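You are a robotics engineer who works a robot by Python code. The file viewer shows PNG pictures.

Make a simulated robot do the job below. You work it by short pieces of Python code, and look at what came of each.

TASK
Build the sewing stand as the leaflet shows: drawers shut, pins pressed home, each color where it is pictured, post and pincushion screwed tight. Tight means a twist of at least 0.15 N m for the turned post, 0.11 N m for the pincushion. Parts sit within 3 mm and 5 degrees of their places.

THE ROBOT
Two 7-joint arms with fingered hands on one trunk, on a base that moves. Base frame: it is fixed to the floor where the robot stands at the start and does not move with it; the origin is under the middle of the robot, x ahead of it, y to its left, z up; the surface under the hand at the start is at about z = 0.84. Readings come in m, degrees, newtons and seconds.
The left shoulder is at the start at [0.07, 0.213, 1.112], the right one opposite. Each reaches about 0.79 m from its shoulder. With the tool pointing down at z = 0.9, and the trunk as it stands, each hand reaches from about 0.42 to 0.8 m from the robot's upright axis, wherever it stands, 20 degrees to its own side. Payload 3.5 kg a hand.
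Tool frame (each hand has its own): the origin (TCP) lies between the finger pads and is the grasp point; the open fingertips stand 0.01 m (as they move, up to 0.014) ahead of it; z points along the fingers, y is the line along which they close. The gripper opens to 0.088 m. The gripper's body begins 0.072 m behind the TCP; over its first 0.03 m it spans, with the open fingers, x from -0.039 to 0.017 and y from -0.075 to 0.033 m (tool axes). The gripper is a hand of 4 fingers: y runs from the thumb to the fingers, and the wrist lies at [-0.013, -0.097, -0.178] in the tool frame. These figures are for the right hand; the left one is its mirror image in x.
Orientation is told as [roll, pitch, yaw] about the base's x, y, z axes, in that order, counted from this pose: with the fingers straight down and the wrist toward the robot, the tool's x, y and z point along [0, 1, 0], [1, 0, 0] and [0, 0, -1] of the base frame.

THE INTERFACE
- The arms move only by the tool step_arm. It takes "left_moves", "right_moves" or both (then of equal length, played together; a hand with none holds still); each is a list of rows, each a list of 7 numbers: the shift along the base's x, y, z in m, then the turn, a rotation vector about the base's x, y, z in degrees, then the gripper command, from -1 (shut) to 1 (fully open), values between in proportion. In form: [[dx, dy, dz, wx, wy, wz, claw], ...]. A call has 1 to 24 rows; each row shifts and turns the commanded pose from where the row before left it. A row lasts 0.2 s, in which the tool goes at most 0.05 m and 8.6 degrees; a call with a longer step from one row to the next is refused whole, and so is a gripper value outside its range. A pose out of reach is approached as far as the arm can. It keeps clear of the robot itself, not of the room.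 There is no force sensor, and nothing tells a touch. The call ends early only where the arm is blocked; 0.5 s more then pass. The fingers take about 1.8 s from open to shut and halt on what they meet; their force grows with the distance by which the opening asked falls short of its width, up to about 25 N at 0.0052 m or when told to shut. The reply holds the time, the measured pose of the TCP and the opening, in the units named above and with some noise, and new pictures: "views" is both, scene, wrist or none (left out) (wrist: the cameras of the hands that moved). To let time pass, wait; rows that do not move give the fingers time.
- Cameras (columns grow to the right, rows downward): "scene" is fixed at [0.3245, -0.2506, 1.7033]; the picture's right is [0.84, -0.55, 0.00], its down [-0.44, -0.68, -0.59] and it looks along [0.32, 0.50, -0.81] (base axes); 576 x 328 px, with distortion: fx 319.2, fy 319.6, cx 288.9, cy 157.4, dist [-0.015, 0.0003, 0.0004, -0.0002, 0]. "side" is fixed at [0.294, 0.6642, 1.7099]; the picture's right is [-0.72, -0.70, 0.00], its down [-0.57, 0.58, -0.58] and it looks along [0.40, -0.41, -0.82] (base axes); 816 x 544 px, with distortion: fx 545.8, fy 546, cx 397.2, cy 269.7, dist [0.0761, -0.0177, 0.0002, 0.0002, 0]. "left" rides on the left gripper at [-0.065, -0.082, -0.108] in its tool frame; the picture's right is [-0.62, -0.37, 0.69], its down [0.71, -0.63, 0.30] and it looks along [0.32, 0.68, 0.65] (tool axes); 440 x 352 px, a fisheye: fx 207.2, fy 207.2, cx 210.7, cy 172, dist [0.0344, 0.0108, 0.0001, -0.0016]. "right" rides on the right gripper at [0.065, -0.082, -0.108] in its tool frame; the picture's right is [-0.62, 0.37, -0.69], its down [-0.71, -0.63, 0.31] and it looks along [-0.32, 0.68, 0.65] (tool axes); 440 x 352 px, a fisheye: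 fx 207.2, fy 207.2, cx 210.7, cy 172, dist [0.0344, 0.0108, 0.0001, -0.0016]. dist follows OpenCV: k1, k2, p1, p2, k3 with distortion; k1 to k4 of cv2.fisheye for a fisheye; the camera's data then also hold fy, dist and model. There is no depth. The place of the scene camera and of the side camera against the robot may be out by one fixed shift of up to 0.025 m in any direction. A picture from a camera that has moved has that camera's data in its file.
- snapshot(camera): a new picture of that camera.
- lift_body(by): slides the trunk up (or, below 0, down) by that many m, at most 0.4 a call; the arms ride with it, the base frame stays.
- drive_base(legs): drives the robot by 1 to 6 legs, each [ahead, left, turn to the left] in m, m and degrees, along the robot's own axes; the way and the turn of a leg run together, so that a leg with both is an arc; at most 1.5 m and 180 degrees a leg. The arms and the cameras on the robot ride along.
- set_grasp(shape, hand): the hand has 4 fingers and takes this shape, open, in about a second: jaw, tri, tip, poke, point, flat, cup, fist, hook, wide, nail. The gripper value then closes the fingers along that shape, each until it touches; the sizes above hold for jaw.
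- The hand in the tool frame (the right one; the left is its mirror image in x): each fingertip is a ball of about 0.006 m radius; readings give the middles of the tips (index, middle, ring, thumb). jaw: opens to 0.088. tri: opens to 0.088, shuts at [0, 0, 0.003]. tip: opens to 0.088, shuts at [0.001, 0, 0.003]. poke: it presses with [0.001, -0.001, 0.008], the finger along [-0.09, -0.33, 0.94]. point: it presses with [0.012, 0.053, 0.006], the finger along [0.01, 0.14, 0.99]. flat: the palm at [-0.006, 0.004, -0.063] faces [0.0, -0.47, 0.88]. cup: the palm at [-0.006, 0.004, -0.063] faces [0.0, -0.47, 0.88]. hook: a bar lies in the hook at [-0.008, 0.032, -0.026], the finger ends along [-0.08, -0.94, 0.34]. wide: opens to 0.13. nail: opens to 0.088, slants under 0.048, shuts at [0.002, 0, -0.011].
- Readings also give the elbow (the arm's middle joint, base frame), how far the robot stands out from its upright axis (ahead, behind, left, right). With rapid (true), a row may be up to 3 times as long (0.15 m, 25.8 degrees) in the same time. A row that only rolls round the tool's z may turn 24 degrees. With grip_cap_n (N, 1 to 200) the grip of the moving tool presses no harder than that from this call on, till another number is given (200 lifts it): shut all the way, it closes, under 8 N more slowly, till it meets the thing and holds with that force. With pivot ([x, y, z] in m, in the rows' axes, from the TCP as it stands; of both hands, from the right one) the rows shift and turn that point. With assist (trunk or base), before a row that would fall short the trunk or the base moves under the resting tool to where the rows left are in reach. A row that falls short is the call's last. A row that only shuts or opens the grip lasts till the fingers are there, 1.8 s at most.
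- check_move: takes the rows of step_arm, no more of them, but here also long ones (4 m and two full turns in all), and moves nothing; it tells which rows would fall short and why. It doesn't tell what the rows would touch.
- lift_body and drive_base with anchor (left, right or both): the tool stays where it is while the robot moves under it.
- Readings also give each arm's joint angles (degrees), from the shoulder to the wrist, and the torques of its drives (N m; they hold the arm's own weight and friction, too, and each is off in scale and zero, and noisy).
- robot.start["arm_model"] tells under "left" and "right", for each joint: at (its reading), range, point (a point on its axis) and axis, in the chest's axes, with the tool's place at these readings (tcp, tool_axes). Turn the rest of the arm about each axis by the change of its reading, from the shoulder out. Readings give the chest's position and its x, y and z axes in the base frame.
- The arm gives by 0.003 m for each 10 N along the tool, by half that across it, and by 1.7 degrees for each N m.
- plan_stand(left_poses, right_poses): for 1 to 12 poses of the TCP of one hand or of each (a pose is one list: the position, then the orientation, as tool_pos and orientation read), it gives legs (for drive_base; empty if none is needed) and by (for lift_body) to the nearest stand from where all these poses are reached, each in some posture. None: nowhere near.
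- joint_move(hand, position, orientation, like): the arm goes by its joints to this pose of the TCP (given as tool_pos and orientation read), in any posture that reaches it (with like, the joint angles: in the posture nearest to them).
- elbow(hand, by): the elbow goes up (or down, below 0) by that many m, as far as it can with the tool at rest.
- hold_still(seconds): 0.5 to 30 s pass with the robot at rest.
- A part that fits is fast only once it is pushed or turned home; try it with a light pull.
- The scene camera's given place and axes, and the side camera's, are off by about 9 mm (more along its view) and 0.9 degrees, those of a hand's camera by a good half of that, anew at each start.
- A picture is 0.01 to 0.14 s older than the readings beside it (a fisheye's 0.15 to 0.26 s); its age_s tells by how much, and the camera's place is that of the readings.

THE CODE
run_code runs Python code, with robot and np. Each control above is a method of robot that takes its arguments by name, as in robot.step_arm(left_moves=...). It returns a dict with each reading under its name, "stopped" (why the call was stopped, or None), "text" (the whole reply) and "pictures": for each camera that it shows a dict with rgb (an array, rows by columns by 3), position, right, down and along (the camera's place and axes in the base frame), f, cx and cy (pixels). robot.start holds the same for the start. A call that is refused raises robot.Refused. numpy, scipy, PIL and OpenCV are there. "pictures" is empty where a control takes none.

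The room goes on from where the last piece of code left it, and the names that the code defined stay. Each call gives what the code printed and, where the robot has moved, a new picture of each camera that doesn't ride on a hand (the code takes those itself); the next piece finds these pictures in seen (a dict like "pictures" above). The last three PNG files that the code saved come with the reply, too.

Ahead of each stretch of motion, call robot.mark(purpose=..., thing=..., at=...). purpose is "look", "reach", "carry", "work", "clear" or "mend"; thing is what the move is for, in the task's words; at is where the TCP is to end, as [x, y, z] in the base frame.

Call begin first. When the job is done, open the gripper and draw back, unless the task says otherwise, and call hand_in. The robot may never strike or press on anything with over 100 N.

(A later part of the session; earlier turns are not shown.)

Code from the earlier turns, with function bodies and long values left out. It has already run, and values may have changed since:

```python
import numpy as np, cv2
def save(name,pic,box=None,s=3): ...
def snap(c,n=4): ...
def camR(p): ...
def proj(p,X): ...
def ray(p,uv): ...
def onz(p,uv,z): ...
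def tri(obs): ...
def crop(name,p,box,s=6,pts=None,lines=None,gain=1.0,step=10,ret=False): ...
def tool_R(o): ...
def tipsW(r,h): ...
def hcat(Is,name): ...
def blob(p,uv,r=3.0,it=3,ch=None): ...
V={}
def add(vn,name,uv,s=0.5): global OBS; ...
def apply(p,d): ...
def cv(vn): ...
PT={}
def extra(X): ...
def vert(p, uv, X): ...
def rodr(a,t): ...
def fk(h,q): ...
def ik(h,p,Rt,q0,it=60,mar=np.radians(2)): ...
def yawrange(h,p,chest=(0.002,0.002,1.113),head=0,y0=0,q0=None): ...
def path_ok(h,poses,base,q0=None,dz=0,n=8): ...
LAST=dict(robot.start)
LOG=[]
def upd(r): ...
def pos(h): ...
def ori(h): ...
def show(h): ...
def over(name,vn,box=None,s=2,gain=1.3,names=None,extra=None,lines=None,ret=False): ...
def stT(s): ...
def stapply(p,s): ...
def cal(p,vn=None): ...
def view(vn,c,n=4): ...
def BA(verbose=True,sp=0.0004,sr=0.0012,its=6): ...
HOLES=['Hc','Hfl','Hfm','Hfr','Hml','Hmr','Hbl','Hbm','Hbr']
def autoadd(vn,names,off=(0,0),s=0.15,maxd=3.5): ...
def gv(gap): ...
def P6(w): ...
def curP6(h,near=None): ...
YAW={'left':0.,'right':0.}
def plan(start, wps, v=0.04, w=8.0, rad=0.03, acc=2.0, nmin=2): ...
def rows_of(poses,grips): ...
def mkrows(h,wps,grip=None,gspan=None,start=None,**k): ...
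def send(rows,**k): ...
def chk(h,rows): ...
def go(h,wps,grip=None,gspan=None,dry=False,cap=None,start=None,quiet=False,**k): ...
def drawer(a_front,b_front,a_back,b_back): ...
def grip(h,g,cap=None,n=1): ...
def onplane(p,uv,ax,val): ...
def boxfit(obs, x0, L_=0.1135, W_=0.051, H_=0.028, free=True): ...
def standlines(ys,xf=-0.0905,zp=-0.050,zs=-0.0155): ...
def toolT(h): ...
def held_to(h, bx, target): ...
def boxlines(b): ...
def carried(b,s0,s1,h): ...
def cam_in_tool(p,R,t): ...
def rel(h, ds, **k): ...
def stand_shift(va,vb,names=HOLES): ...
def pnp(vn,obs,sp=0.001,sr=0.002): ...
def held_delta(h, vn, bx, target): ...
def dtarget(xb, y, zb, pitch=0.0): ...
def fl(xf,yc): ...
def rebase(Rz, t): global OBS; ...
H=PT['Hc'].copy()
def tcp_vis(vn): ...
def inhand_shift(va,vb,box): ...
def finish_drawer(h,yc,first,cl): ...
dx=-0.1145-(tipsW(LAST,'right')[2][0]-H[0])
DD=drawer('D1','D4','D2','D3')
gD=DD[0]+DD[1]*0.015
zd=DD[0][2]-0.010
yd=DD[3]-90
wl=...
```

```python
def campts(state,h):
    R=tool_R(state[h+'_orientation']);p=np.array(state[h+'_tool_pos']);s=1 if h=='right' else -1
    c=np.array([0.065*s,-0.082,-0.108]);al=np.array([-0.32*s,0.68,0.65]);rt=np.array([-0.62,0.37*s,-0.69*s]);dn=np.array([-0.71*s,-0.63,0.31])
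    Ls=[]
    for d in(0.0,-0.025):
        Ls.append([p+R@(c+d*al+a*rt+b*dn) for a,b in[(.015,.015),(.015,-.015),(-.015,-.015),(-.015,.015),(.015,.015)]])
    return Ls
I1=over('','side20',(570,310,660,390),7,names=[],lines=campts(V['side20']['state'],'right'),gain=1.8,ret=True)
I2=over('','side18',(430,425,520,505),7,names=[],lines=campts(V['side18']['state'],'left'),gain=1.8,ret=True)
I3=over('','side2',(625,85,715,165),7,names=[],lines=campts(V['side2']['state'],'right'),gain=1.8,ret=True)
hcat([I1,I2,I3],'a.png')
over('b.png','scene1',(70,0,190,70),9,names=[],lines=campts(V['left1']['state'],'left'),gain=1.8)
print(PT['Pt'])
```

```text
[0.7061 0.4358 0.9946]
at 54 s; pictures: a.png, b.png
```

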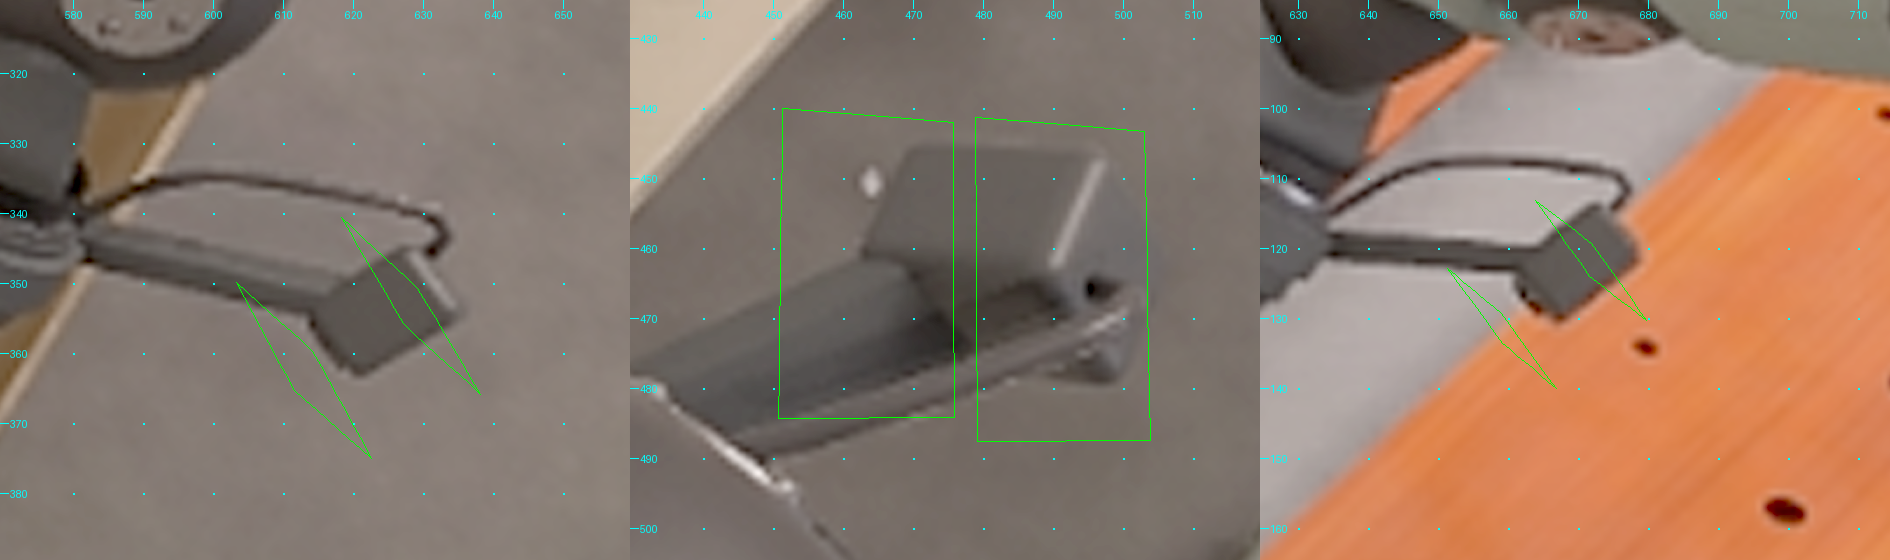

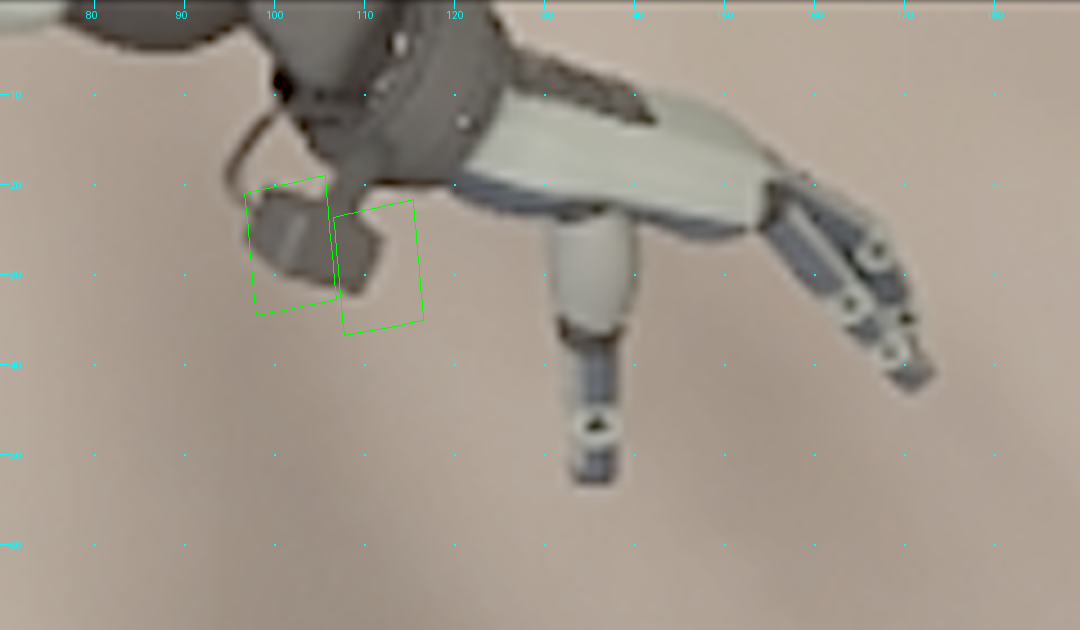

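```python
gD=DD[0]+DD[1]*0.017
def go2(spec,dry=False):
    rows={};ends={}
    for h,(wps,k) in spec.items():
        rows[h],ps=mkrows(h,wps,**k);ends[h]=ps[-1]
    if dry:
        n=max(len(r) for r in rows.values())
        for h in rows: rows[h]=rows[h]+[[0,0,0,0,0,0,rows[h][-1][6]]]*(n-len(rows[h]))
        print(n,robot.check_move(**{h+'_moves':rows[h][:24] for h in rows})['text']);return
    send(rows)
    for h in rows: YAW[h]=ends[h][5];show(h);print('   err mm',((pos(h)-ends[h][:3])*1000).round(1))
spec={'left':([(0.56,0.61,0.99,22),(gD[0],gD[1],0.945,yd),(gD[0],gD[1],0.915,yd)],dict(grip=gv(0.068),rad=[0.06,0.02])),
      'right':([(0.415,0.225,0.875,-6,0,90),(0.42,0.12,0.97,0,0,72),(0.46,-0.05,1.0,0,0,50)],dict(rad=[0.03,0.06]))}
go2(spec,dry=True)
robot.mark(purpose='reach',thing='drawer',at=[float(gD[0]),float(gD[1]),float(zd)])
go2(spec)
view('left25','left');view('side25','side');view('right25','right')
over('a.png','left25',s=3,names=[n for n in PT if n[0] in 'DQqKP']+['Sred','Syellow'])
over('b.png','right25',s=3,names=[n for n in PT if n[0] in 'HCSs'])
```

```text
17 every row is in reach
left fingertips at the last pose, as now bent (base frame): [[0.614, 0.609, 0.914], [0.6, 0.61, 0.913], [0.586, 0.611, 0.916], [0.604, 0.51, 0.915]]
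right fingertips at the last pose, as now bent (base frame): [[0.483, -0.016, 0.997], [0.493, -0.025, 0.997], [0.504, -0.033, 1.0], [0.436, -0.08, 0.998]]
left t 58.3 pos [0.6057 0.5588 0.9151] ori [ 0.  -0.2 87.2] gap 0.0684 q [121.6, -13.6, -32.1, 81.8, 3.7, -39.7, 79.1] stop None chest [0.043, 0.1697, 1.1125]
   err mm [-1.7 -2.5  0.1]
right t 58.3 pos [ 0.4618 -0.048   1.0001] ori [-0.2 -0.1 50.1] gap 0.0654 q [169.8, 45.7, 9.3, 126.6, 17.1, -22.0, -67.8] stop None chest [0.043, 0.1697, 1.1125]
   err mm [1.8 2.  0.1]
at 58 s; pictures: scene, side, a.png, b.png
```

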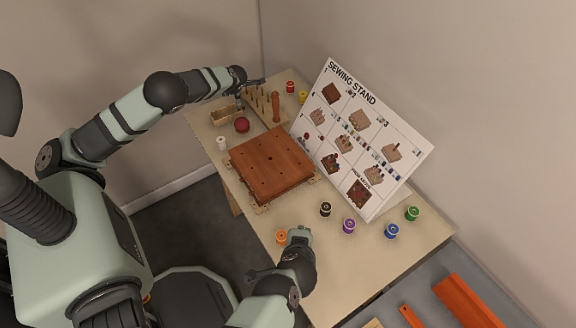

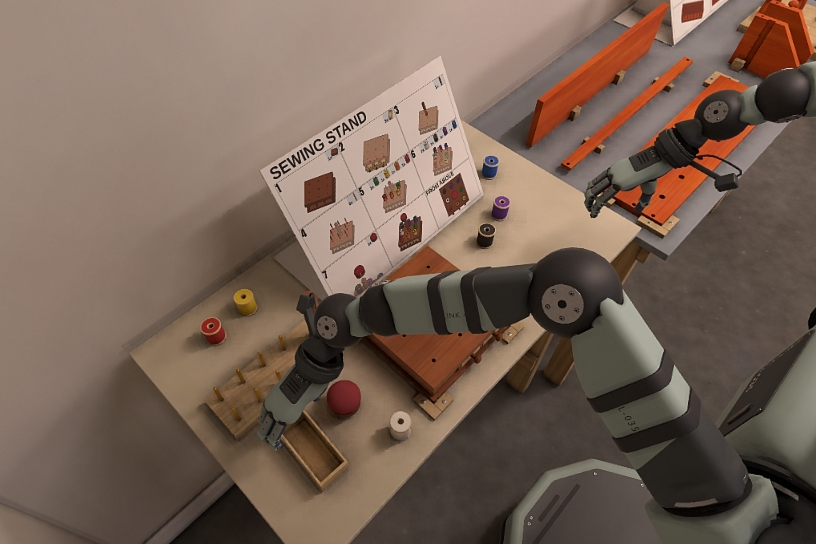

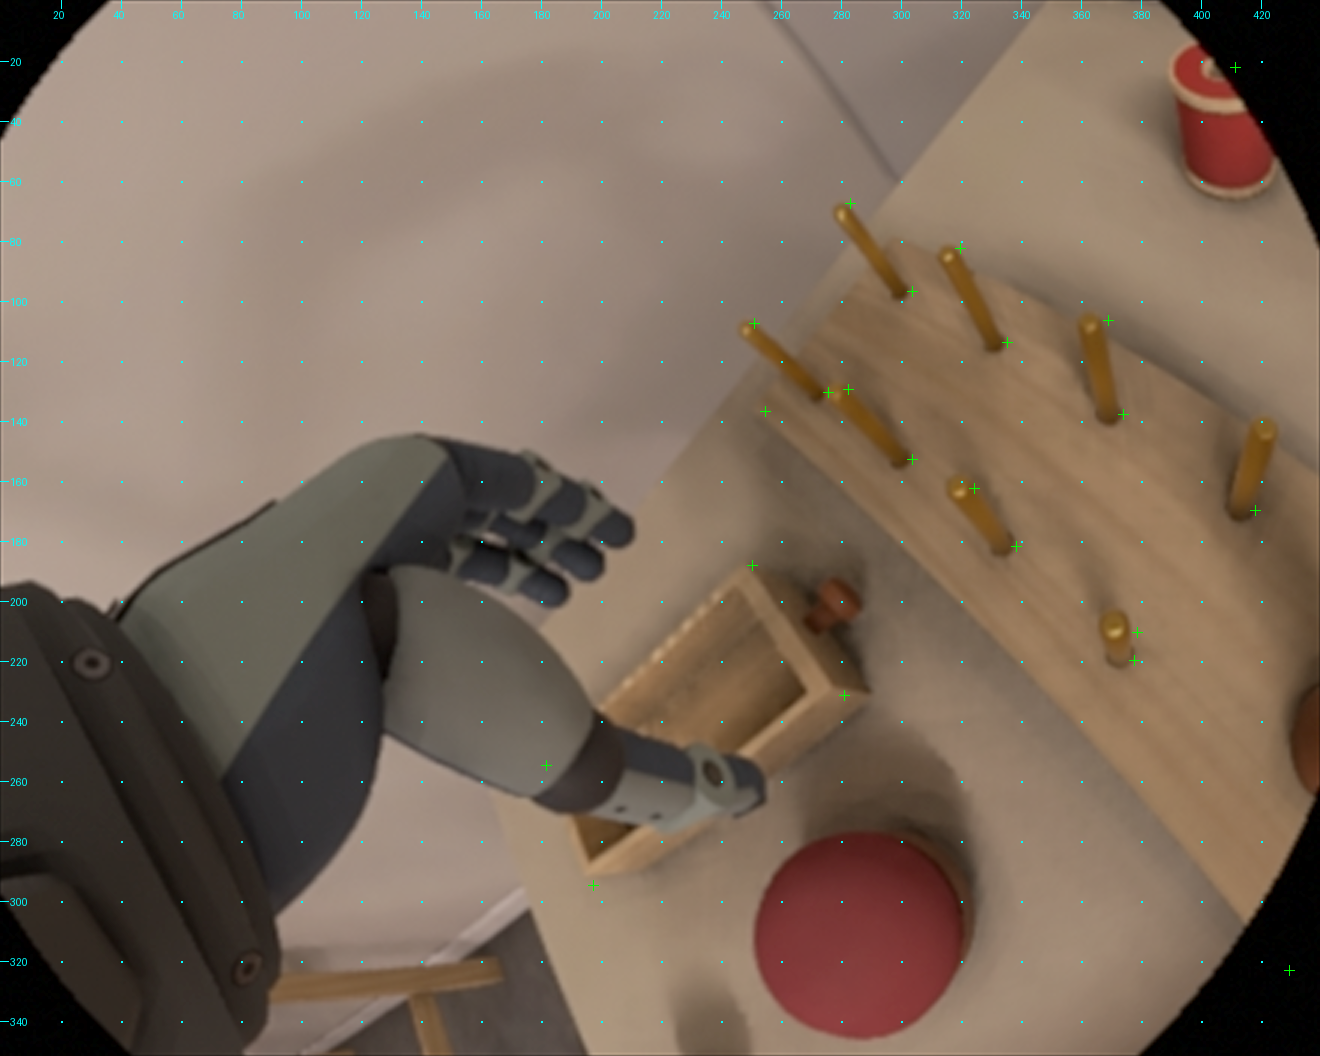

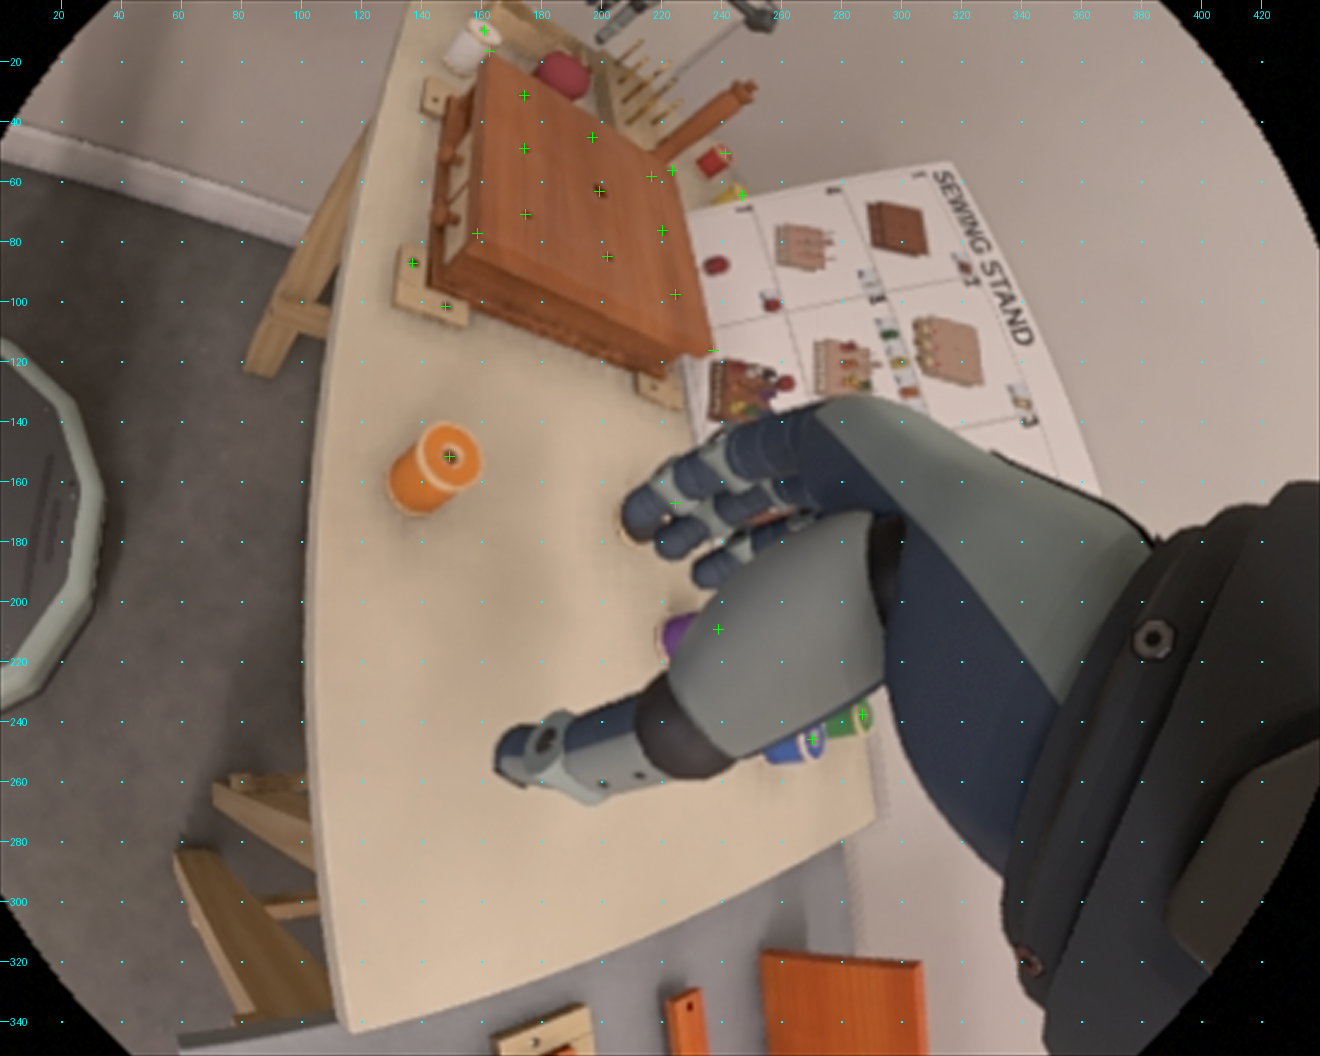

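```python
over('a.png','left25',(235,55,345,195),8,names=[],gain=1.5)
over('b.png','left25',(340,90,440,235),8,names=[],gain=1.5)
over('c.png','left25',(180,175,330,352),6,names=[],gain=1.5)
```

```text
at 58 s; pictures: a.png, b.png, c.png
```

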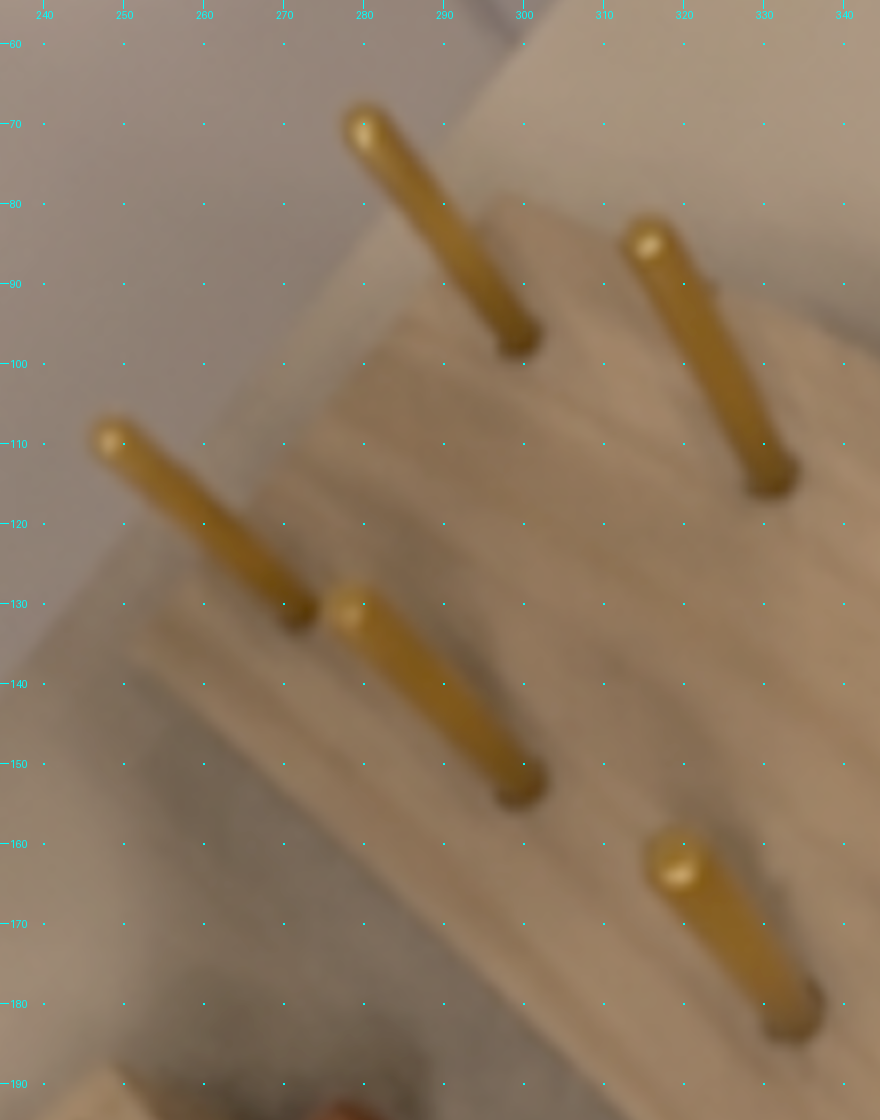

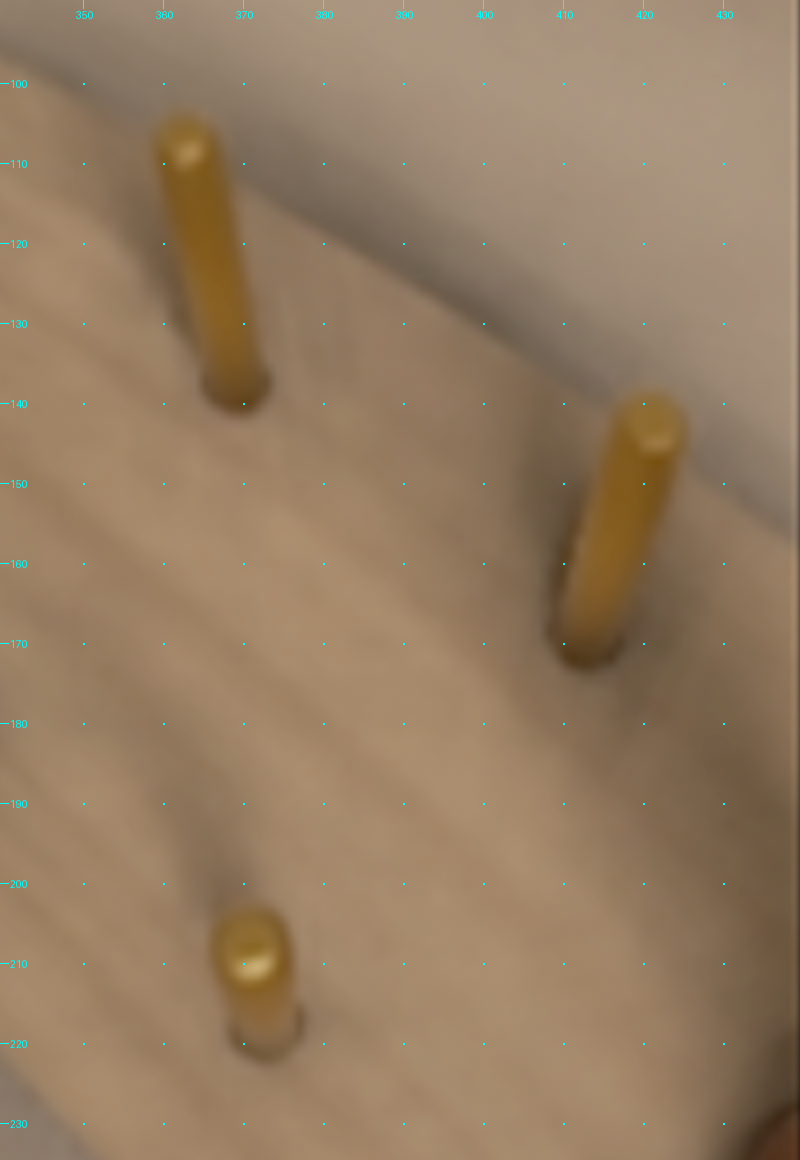

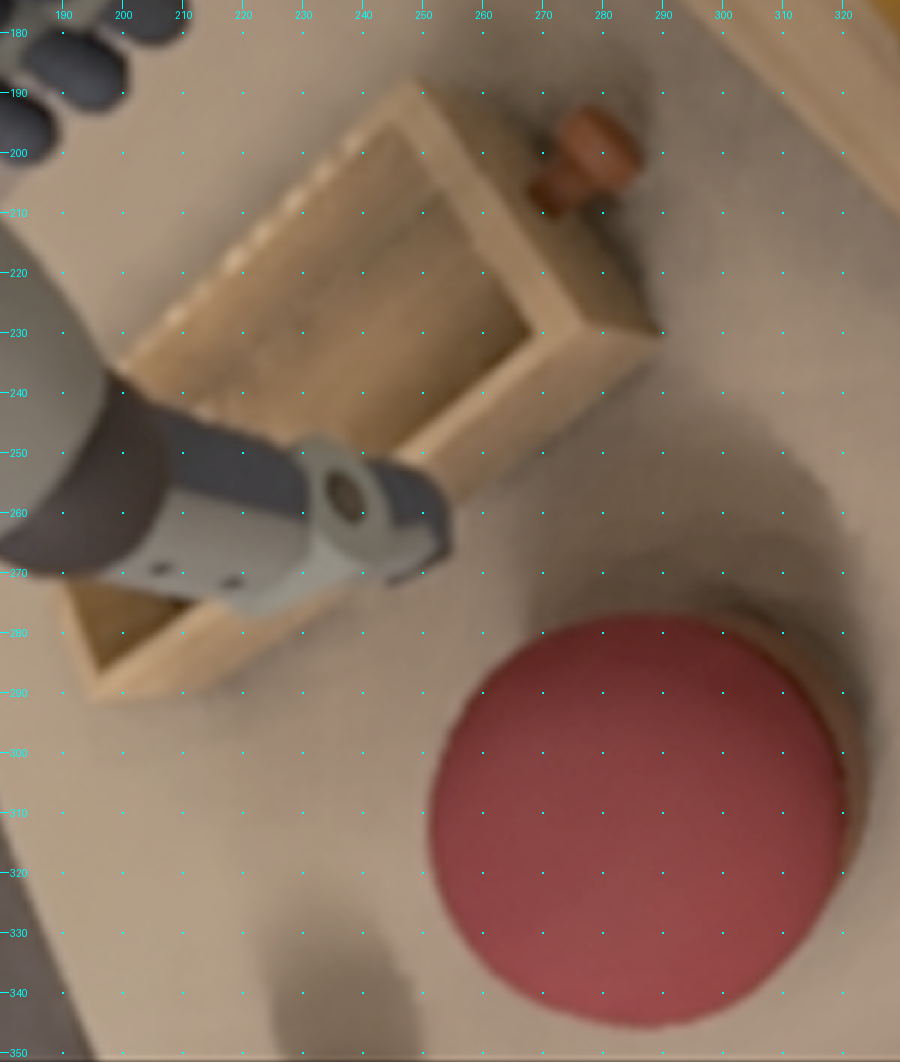

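```python
for n,uv in dict(Q1=(280.2,70.6),q1=(299.2,96.3),Q2=(315.7,84.8),q2=(331,113.6),Q3=(362.7,107.7),q3=(369,137.2),Q4=(420.8,143),q4=(412.6,168.5),Q5=(248.7,109.4),q5=(271.6,130.7),Q6=(278.5,131),q6=(299.5,152.2),Q7=(319.2,162),q7=(333.5,181),Q8=(371,208),q8=(372.7,217.5)).items(): add('left25',n,uv,.4)
for n,uv in dict(D4=(248.5,187),D1=(277.3,228.8),D2=(195,291.5),K2=(251,136.5)).items(): add('left25',n,uv,.7)
autoadd('right25',HOLES+['Sorange'],s=.2)
BA(sp=0.001,sr=0.002)
H=PT['Hc'].copy()
for i in range(1,9): print(i,PT['q%d'%i],PT['Q%d'%i],(PT['Q%d'%i]-PT['q%d'%i])*1000)
DD=drawer('D1','D4','D2','D3');gD=DD[0]+DD[1]*0.017;zd=DD[0][2]-0.010;print(DD,gD,PT['Pt'])
t=tcp_vis('left25');print(t,pos('left'))
```

```text
right25 {'Hc': ([0.2, -0.2], True), 'Hfl': ([0.2, -0.0], True), 'Hfm': ([0.3, 0.2], True), 'Hfr': ([0.4, 0.1], True), 'Hml': ([0.0, -0.1], True), 'Hmr': ([0.3, -0.0], True), 'Hbl': ([-0.1, -0.3], False), 'Hbm': ([0.4, -0.0], True), 'Hbr': ([0.2, -0.2], True), 'Sorange': ([0.2, 0.0], True)}
rms 0.54 Hc [0.5853 0.2763 0.9009] sd mm [0.52 0.5  0.66] pitch [0.066  0.0001 0.    ]
scene [ -6.3  -1.6 -10.2] [-0.23 -0.16 -0.12] sd [2.6 2.3 1.5] [0.13 0.15 0.1 ]
side [-0.3  6.7 -1.2] [ 0.17  0.32 -0.34] sd [2.  2.  1.4] [0.11 0.11 0.08]
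left [-2.1 -3.5 -3.9] [-0.02  0.44 -0.21] sd [0.7 0.6 0.8] [0.12 0.13 0.1 ]
right [ 4.   4.6 -3.1] [ 0.4  -0.29 -0.02] sd [0.5 0.5 0.7] [0.09 0.09 0.08]
stands {0: array([-0.001 , -0.0002,  0.0015])}
  vd right6 [-1.02  0.19 -0.19] [-0.03 -0.05  0.02]
  vd right18 [ 0.54  0.23 -1.77] [-0.01  0.07 -0.08]
  vd left25 [ 0.67  0.55 -1.35] [-0.02  0.04  0.03]
  vd right25 [-0.24 -0.06 -0.22] [-0.02 -0.03  0.02]
1 [0.7275 0.6166 0.8629] [0.7268 0.615  0.9066] [-0.6665 -1.5846 43.6462]
2 [0.7277 0.5745 0.8627] [0.7269 0.5733 0.9067] [-0.7906 -1.2046 44.0263]
3 [0.7277 0.5325 0.8626] [0.727  0.5316 0.9069] [-0.7625 -0.9156 44.2729]
4 [0.7278 0.4902 0.8626] [0.7272 0.4899 0.9068] [-0.6453 -0.3067 44.1919]
5 [0.6811 0.6164 0.8629] [0.6813 0.6148 0.9067] [ 0.1855 -1.6123 43.8171]
6 [0.6814 0.5744 0.8627] [0.6812 0.5731 0.9068] [-0.2514 -1.3331 44.0838]
7 [0.6815 0.5323 0.8627] [0.6816 0.5317 0.9068] [ 0.0549 -0.5399 44.1746]
8 [0.6816 0.4901 0.8626] [0.6816 0.4897 0.9069] [-0.0677 -0.4168 44.3107]
(array([0.6237, 0.5615, 0.8701]), array([-0.9986,  0.0531,  0.    ]), np.float64(0.11402137829381616), np.float64(176.95871642220177)) [0.6067 0.5624 0.8701] [0.7054 0.4369 0.9947]
[0.6067 0.5585 0.915 ] [0.6057 0.5588 0.9151]
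at 58 s; pictures: none, as the robot has not moved
```

```python
d=np.r_[gD[:2],zd]-t
robot.mark(purpose='reach',thing='drawer',at=[float(gD[0]),float(gD[1]),float(zd)])
rel('left',[(d[0],d[1],-0.02),d],v=0.025,rad=0.01)
grip('left',-1,cap=10)
view('left26','left');view('right26','right')
over('a.png','left26',(130,130,330,330),5,names=['D1','D2','D3','D4'],gain=1.5)
pre=[0.380,H[1]+0.058-0.002,0.877]
p=pos('left')
wps=[(p[0],p[1],0.95,87),(0.52,0.55,0.965,20),(0.39,0.43,0.955,-70),(0.378,0.345,0.93,-90),(*pre,-90)]
go('left',wps,dry=True,rad=[0.04,0.08,0.06,0.03])
for r_ in path_ok('left',wps,(0.04,0.17),q0=LAST['left_joint angles']): print(r_)
```

```text
left t 59.6 pos [0.6075 0.5629 0.8603] ori [ 0.  -0.2 87.2] gap 0.0684 q [114.7, -11.7, -30.5, 79.6, 5.7, -35.2, 81.3] stop None chest [0.0432, 0.1698, 1.1125]
   err mm [1.8 0.2 0.2] rows 5
left t 61.1 pos [0.6074 0.5629 0.8607] ori [ 0.  -0.2 87.2] gap 0.0462 q [114.7, -11.7, -30.5, 79.7, 5.7, -35.2, 81.3] stop None chest [0.0431, 0.1698, 1.1125]
   tips [[-0.0051, 0.0269, 0.0033], [0.009, 0.0285, 0.0032], [0.0246, 0.0278, 0.0001], [-0.0009, -0.0324, 0.002]]
28 every row is in reach
left fingertips at the last pose, as now bent (base frame): [[0.374, 0.306, 0.874], [0.388, 0.305, 0.874], [0.403, 0.305, 0.877], [0.378, 0.365, 0.874]]
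(np.float64(0.0), [125, -13, -32, 80, 5, -43, 76])
(np.float64(0.0), [150, -1, -35, 119, -20, 3, 2])
(np.float64(0.0), [150, 4, -46, 130, -61, -28, -85])
(np.float64(0.0), [147, -3, -30, 132, -58, -26, -92])
(np.float64(0.0), [139, 1, -22, 131, -51, -17, -97])
at 61 s; pictures: scene, side, a.png
```

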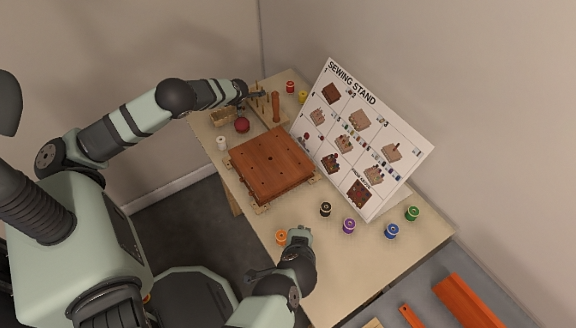

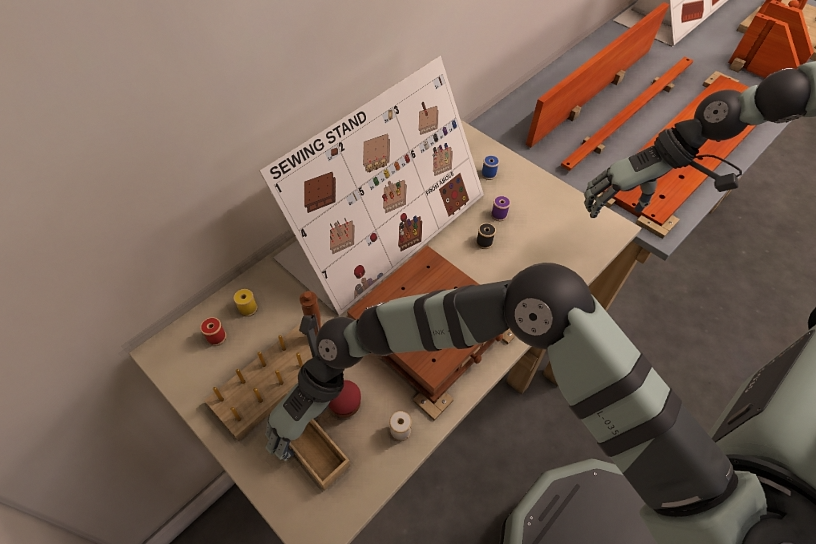

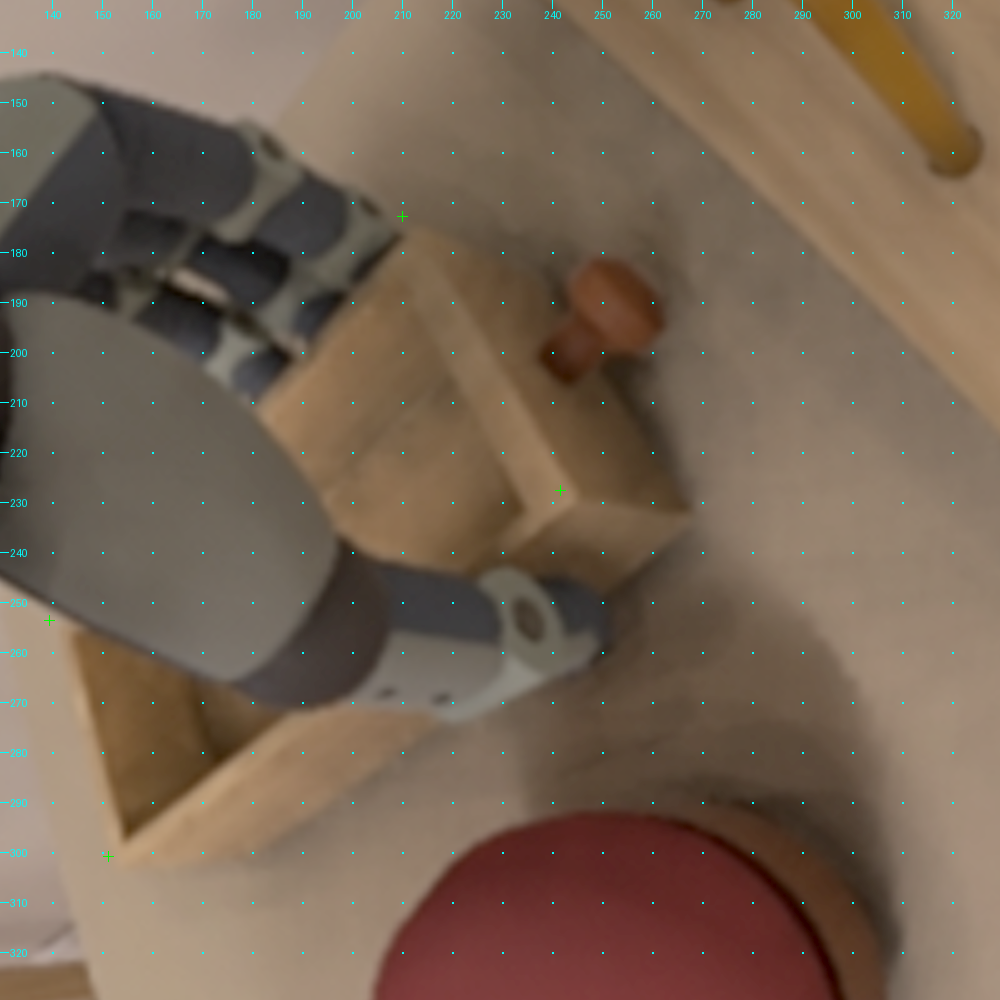

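```python
wps=[(p[0],p[1],0.915,87),(0.565,0.555,0.965,52),(0.39,0.43,0.955,-70),(0.378,0.338,0.905,-90),(*pre,-90)]
k=dict(rad=[0.03,0.08,0.06,0.02],w=8.5,v=0.045,acc=1.5)
go('left',wps,dry=True,**k)
robot.mark(purpose='carry',thing='drawer',at=[float(x) for x in pre])
go('left',wps,**k)
view('left27','left');view('side27','side');view('right27','right');view('scene27','scene')
over('a.png','left27',(70,220,220,352),8,names=HOLES,gain=2.0)
over('b.png','left27',(190,160,280,250),8,names=[],gain=1.5)
over('c.png','right27',(100,10,190,100),10,names=[],gain=1.7)
```

```text
24 every row is in reach
left fingertips at the last pose, as now bent (base frame): [[0.375, 0.306, 0.874], [0.389, 0.305, 0.874], [0.404, 0.305, 0.877], [0.379, 0.365, 0.874]]
left t 66.4 pos [0.3788 0.3343 0.8771] ori [ -0.3   0.  -90.1] gap 0.0461 q [139.2, 0.4, -24.1, 131.5, -52.8, -17.8, -97.0] stop None chest [0.0431, 0.1718, 1.1112]
   err mm [-1.2  2.   0.1] rows 24
at 66 s; pictures: scene, side, a.png, b.png, c.png
```

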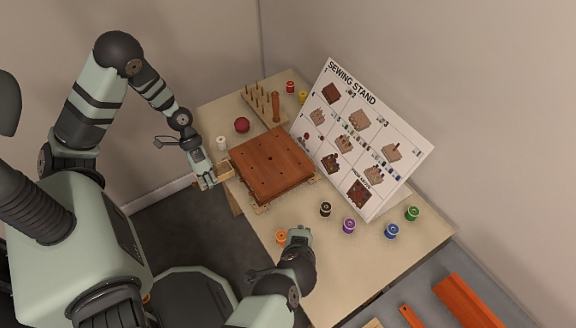

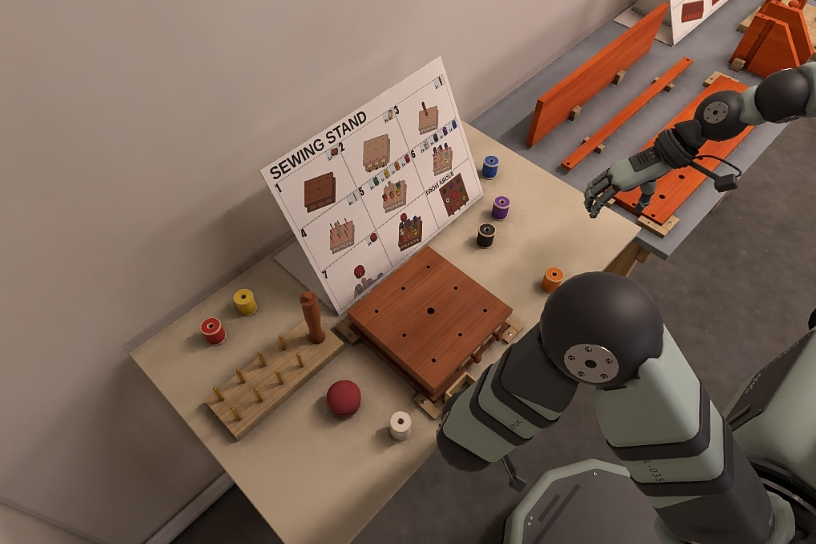

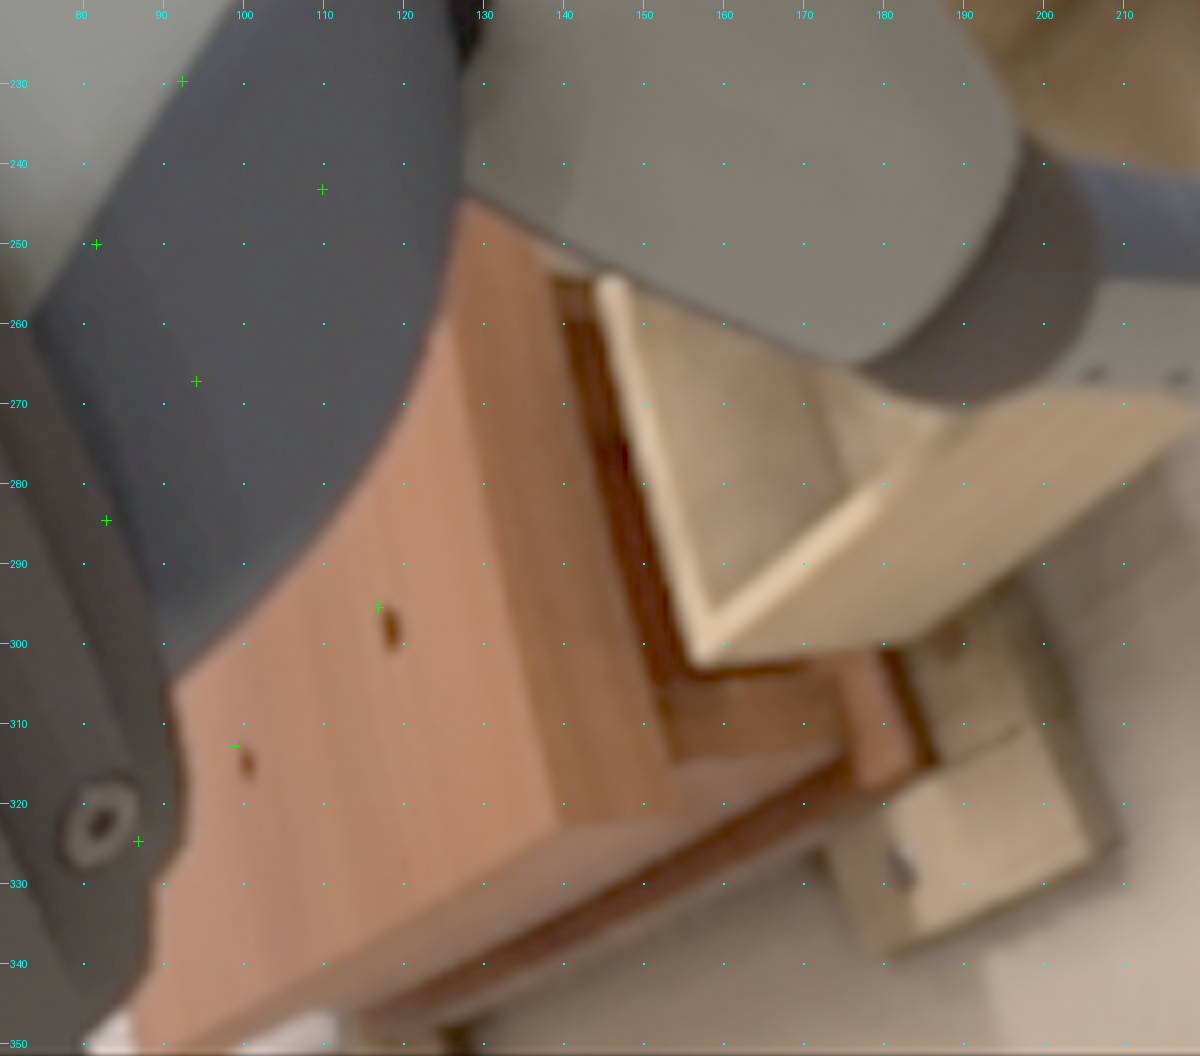

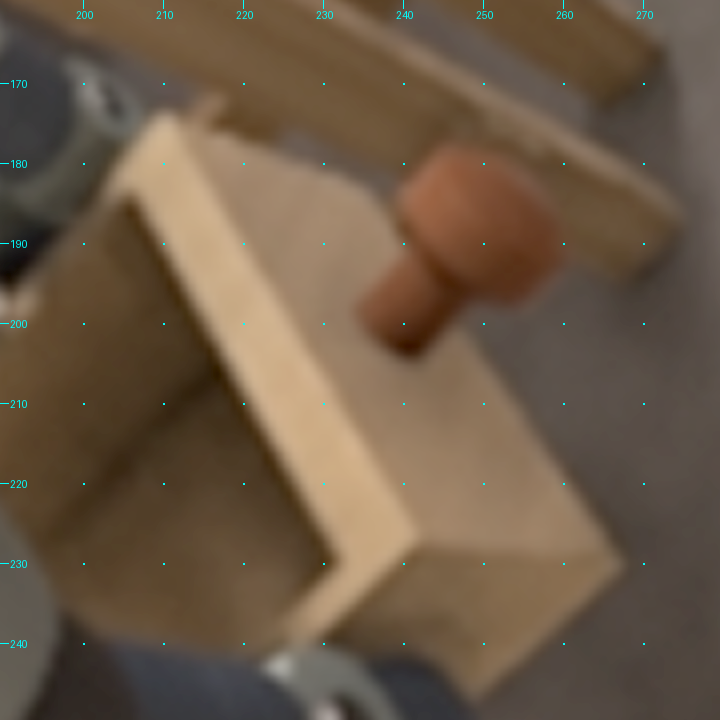

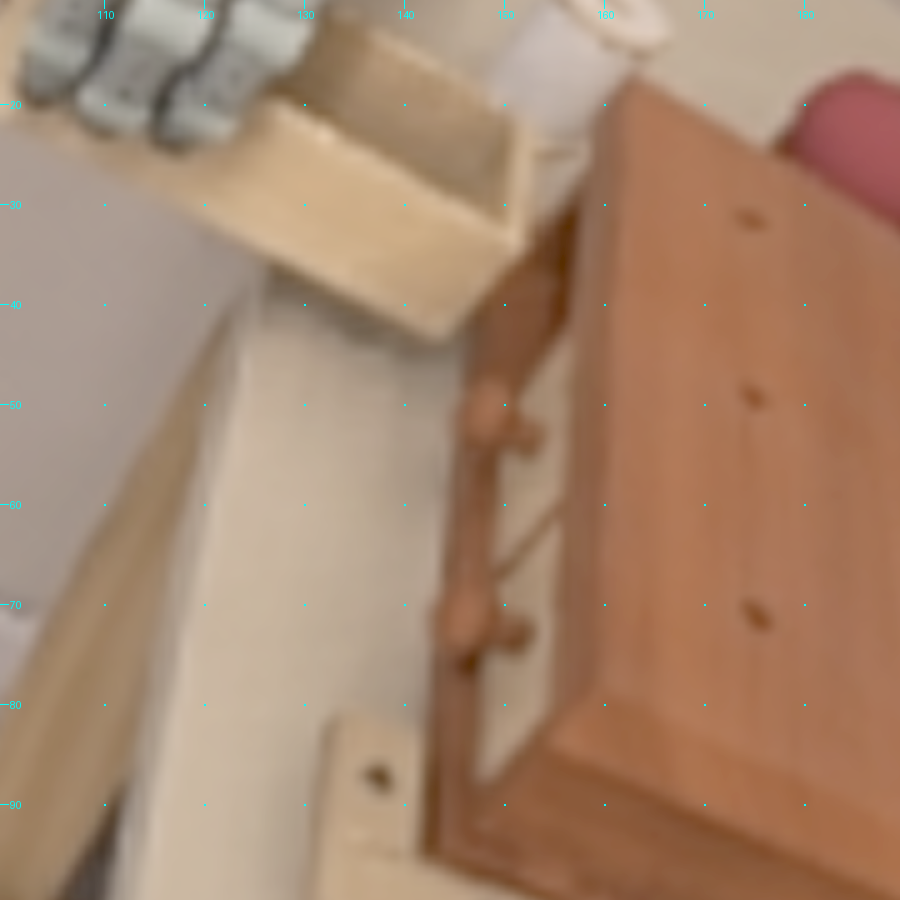

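```python
add('left27','Hfl',blob(V['left27'],(118.4,298.2),3.5,ch=0),.15);add('left27','Hml',blob(V['left27'],(100.4,315),3,ch=0),.2);add('left27','Cfl',(139.7,322.6),.6)
add('left27','sc3',(182.3,328.3),.5);add('right25','sc3',(144.6,32.6),.5) if False else None
autoadd('right27',HOLES+['Sorange'],s=.2);add('right27','Cfl',(163,17),.6);add('right27','Cfr',(159,78.5),.8);add('right27','sc2',(137.2,87.2),.4)
BA(sp=0.001,sr=0.002);H=PT['Hc'].copy()
L27=cv('left27');R27=cv('right27');S27=cv('side27')
b27=boxfit([(L27,(1,1,0),(156.3,303.2),.4),(L27,(1,1,1),(183.7,300),.7),(L27,(0,1,1),(267.7,230.3),.4),(L27,(0,1,0),(242,227),.5),(L27,(0,-1,0),(210,173),.5),
  (R27,(1,-1,0),(152.4,34),.5),(R27,(1,-1,1),(143.5,43.8),.5),(R27,(1,1,0),(152.8,22),.7)],[0.36,0.334,0.886,0,0,0],W_=.0507,H_=.030)
for xf in(-0.094,-0.0955): print(xf,[ (onplane(L27,uv,0,H[0]+xf)-H).round(4).tolist() for uv in[(175.5,312.8),(155,315),(152.5,305.3),(142,259.8),(141.5,254)]])
print([ (onplane(L27,uv,0,H[0]-0.098)-H).round(4).tolist() for uv in[(154.7,321.5),(149.5,300),(139,258)]])
over('a.png','side27',(420,350,500,420),10,names=[],lines=boxlines(b27),gain=1.8)
```

```text
right27 {'Hc': ([0.2, -0.5], True), 'Hfl': ([0.3, -0.1], True), 'Hfm': ([0.4, -0.1], True), 'Hfr': ([0.4, -0.5], True), 'Hml': ([-0.1, -0.2], True), 'Hmr': ([0.4, -0.3], True), 'Hbl': ([-0.2, -0.5], False), 'Hbm': ([0.2, -0.4], True), 'Hbr': ([0.2, -0.7], True), 'Sorange': ([0.7, -1.0], True)}
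rms 0.55 Hc [0.5856 0.2768 0.9005] sd mm [0.48 0.45 0.62] pitch [0.066  0.0001 0.    ]
scene [ -6.4  -2.  -10. ] [-0.24 -0.16 -0.11] sd [2.6 2.3 1.5] [0.13 0.15 0.1 ]
side [-1.3  7.1 -1.4] [ 0.17  0.34 -0.33] sd [1.9 1.9 1.4] [0.11 0.11 0.08]
left [-2.5 -3.9 -3.5] [-0.04  0.49 -0.15] sd [0.6 0.6 0.7] [0.11 0.12 0.09]
right [ 4.   4.7 -2.9] [ 0.4  -0.31  0.01] sd [0.4 0.5 0.6] [0.08 0.08 0.07]
stands {0: array([-0.0009,  0.0004,  0.0017])}
  vd left25 [ 1.02  0.33 -1.29] [-0.01  0.06  0.02]
  vd right25 [-0.27 -0.35 -0.01] [-0.02 -0.03  0.01]
  vd left27 [-1.02 -1.17  0.34] [ 0.03 -0.03  0.04]
  vd right27 [-0.52  1.   -0.9 ] [-0.02 -0.03  0.05]
box [0.3617 0.3379 0.8914 0.5869 3.2805 0.5409 0.1135 0.0508 0.0299] 
 sd [0.0004 0.0005 0.0007 0.5723 0.4024 0.2591 0.0004 0.0003 0.0006] 
 res [ 0.6 -0.8 -0.2  0.1  0.7 -0.  -0.4 -0.1 -0.3  0.4 -0.1  0.2  1.2 -0.6  1.4 -0.6  0.   0.3 -0. ]
  back (1, 1, 0) [0.4748 0.3644 0.8852] [-0.1108  0.0876 -0.0153]
  back (1, -1, 0) [0.4752 0.3136 0.8847] [-0.1104  0.0367 -0.0158]
  back (1, 1, 1) [0.473  0.3647 0.8553] [-0.1126  0.0878 -0.0451]
  back (1, -1, 1) [0.4735 0.3139 0.8548] [-0.1121  0.037  -0.0457]
-0.094 [[-0.094, 0.0947, -0.0451], [-0.094, 0.0943, -0.0208], [-0.094, 0.0843, -0.0211], [-0.094, 0.0322, -0.0221], [-0.094, 0.0247, -0.0231]]
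-0.0955 [[-0.0955, 0.0951, -0.0439], [-0.0955, 0.0947, -0.0199], [-0.0955, 0.0848, -0.0201], [-0.0955, 0.0331, -0.0211], [-0.0955, 0.0257, -0.0221]]
[[-0.098, 0.1016, -0.016], [-0.098, 0.08, -0.0169], [-0.098, 0.0327, -0.0163]]
at 66 s; pictures: a.png
```

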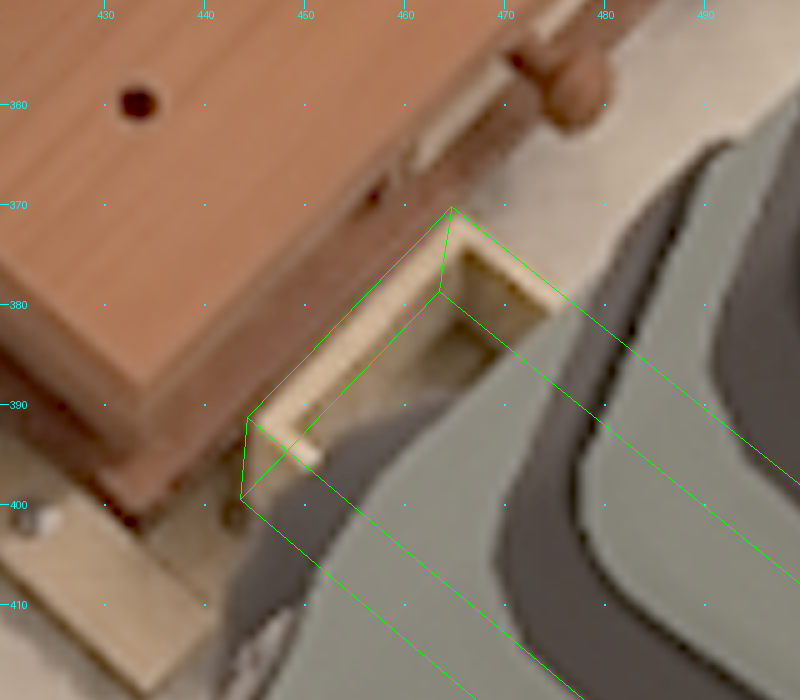

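```python
b27=boxfit([(L27,(1,1,0),(156.3,303.2),.4),(L27,(1,1,1),(183.7,300),.7),(L27,(0,1,1),(267.7,230.3),.4),(L27,(0,1,0),(242,227),.5),(L27,(0,-1,0),(210,173),.5),
  (R27,(1,-1,0),(152.4,34),.5),(R27,(1,-1,1),(143.5,43.8),.5),(R27,(1,1,0),(152.8,22),.7),(S27,(1,1,0),(445,391.6),.4),(S27,(1,-1,0),(465.2,370.6),.4)],b27[:6],W_=.0507,H_=.030)
w=[held_delta('left','',b27,dtarget(*a)) for a in [(-0.107,0.0587,-0.0443,0.3),(-0.1005,0.0587,-0.0446,0.3),(-0.1005,0.0587,-0.0472,0.3)]]
print(np.array(w))
robot.mark(purpose='carry',thing='drawer',at=[float(x) for x in pos('left')+w[-1][:3]])
rel('left',w,v=0.004,w=1.5,rad=0.0008,acc=1.5)
view('left28','left');view('side28','side');view('right28','right')
over('a.png','left28',(70,220,220,352),8,names=[],gain=2.0)
hcat([over('','left28',(190,160,280,250),8,names=[],gain=1.5,ret=True),over('','side28',(420,350,500,420),10,names=[],gain=1.8,ret=True)],'b.png')
over('c.png','right28',(100,10,190,100),10,names=[],gain=1.7)
```

```text
box [0.3614 0.3381 0.8918 0.7483 3.4006 0.4449 0.1133 0.0508 0.0297] 
 sd [0.0003 0.0005 0.0007 0.5422 0.3689 0.2415 0.0003 0.0003 0.0006] 
 res [ 0.8 -1.1 -0.3  0.1  0.8 -0.  -0.4 -0.1 -0.1 -0.  -0.5 -0.1  0.8 -1.1  1.3 -0.8 -1.2 -0.4 -0.6 -0.4 -0.5  0.3 -0.1]
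  back (1, 1, 0) [0.4743 0.3644 0.8854] [-0.1113  0.0876 -0.0151]
  back (1, -1, 0) [0.4747 0.3136 0.8847] [-0.1109  0.0367 -0.0157]
  back (1, 1, 1) [0.4726 0.3648 0.8557] [-0.113   0.0879 -0.0447]
  back (1, -1, 1) [0.4729 0.314  0.8551] [-0.1127  0.0371 -0.0454]
[[ 0.0046 -0.0029 -0.004   3.1075 -0.7188 -0.4403]
 [ 0.0111 -0.0029 -0.0043  3.1075 -0.7188 -0.4403]
 [ 0.0111 -0.0029 -0.0069  3.1075 -0.7188 -0.4403]]
left t 67.9 pos [0.3904 0.3309 0.8698] ori [  3.   -0.7 -90.7] gap 0.0461 q [137.5, 0.9, -23.1, 130.5, -53.0, -14.5, -99.3] stop None chest [0.0432, 0.1715, 1.1112]
   err mm [ 0.5 -0.5 -0.4] rows 6
at 68 s; pictures: scene, side, a.png, b.png, c.png
```

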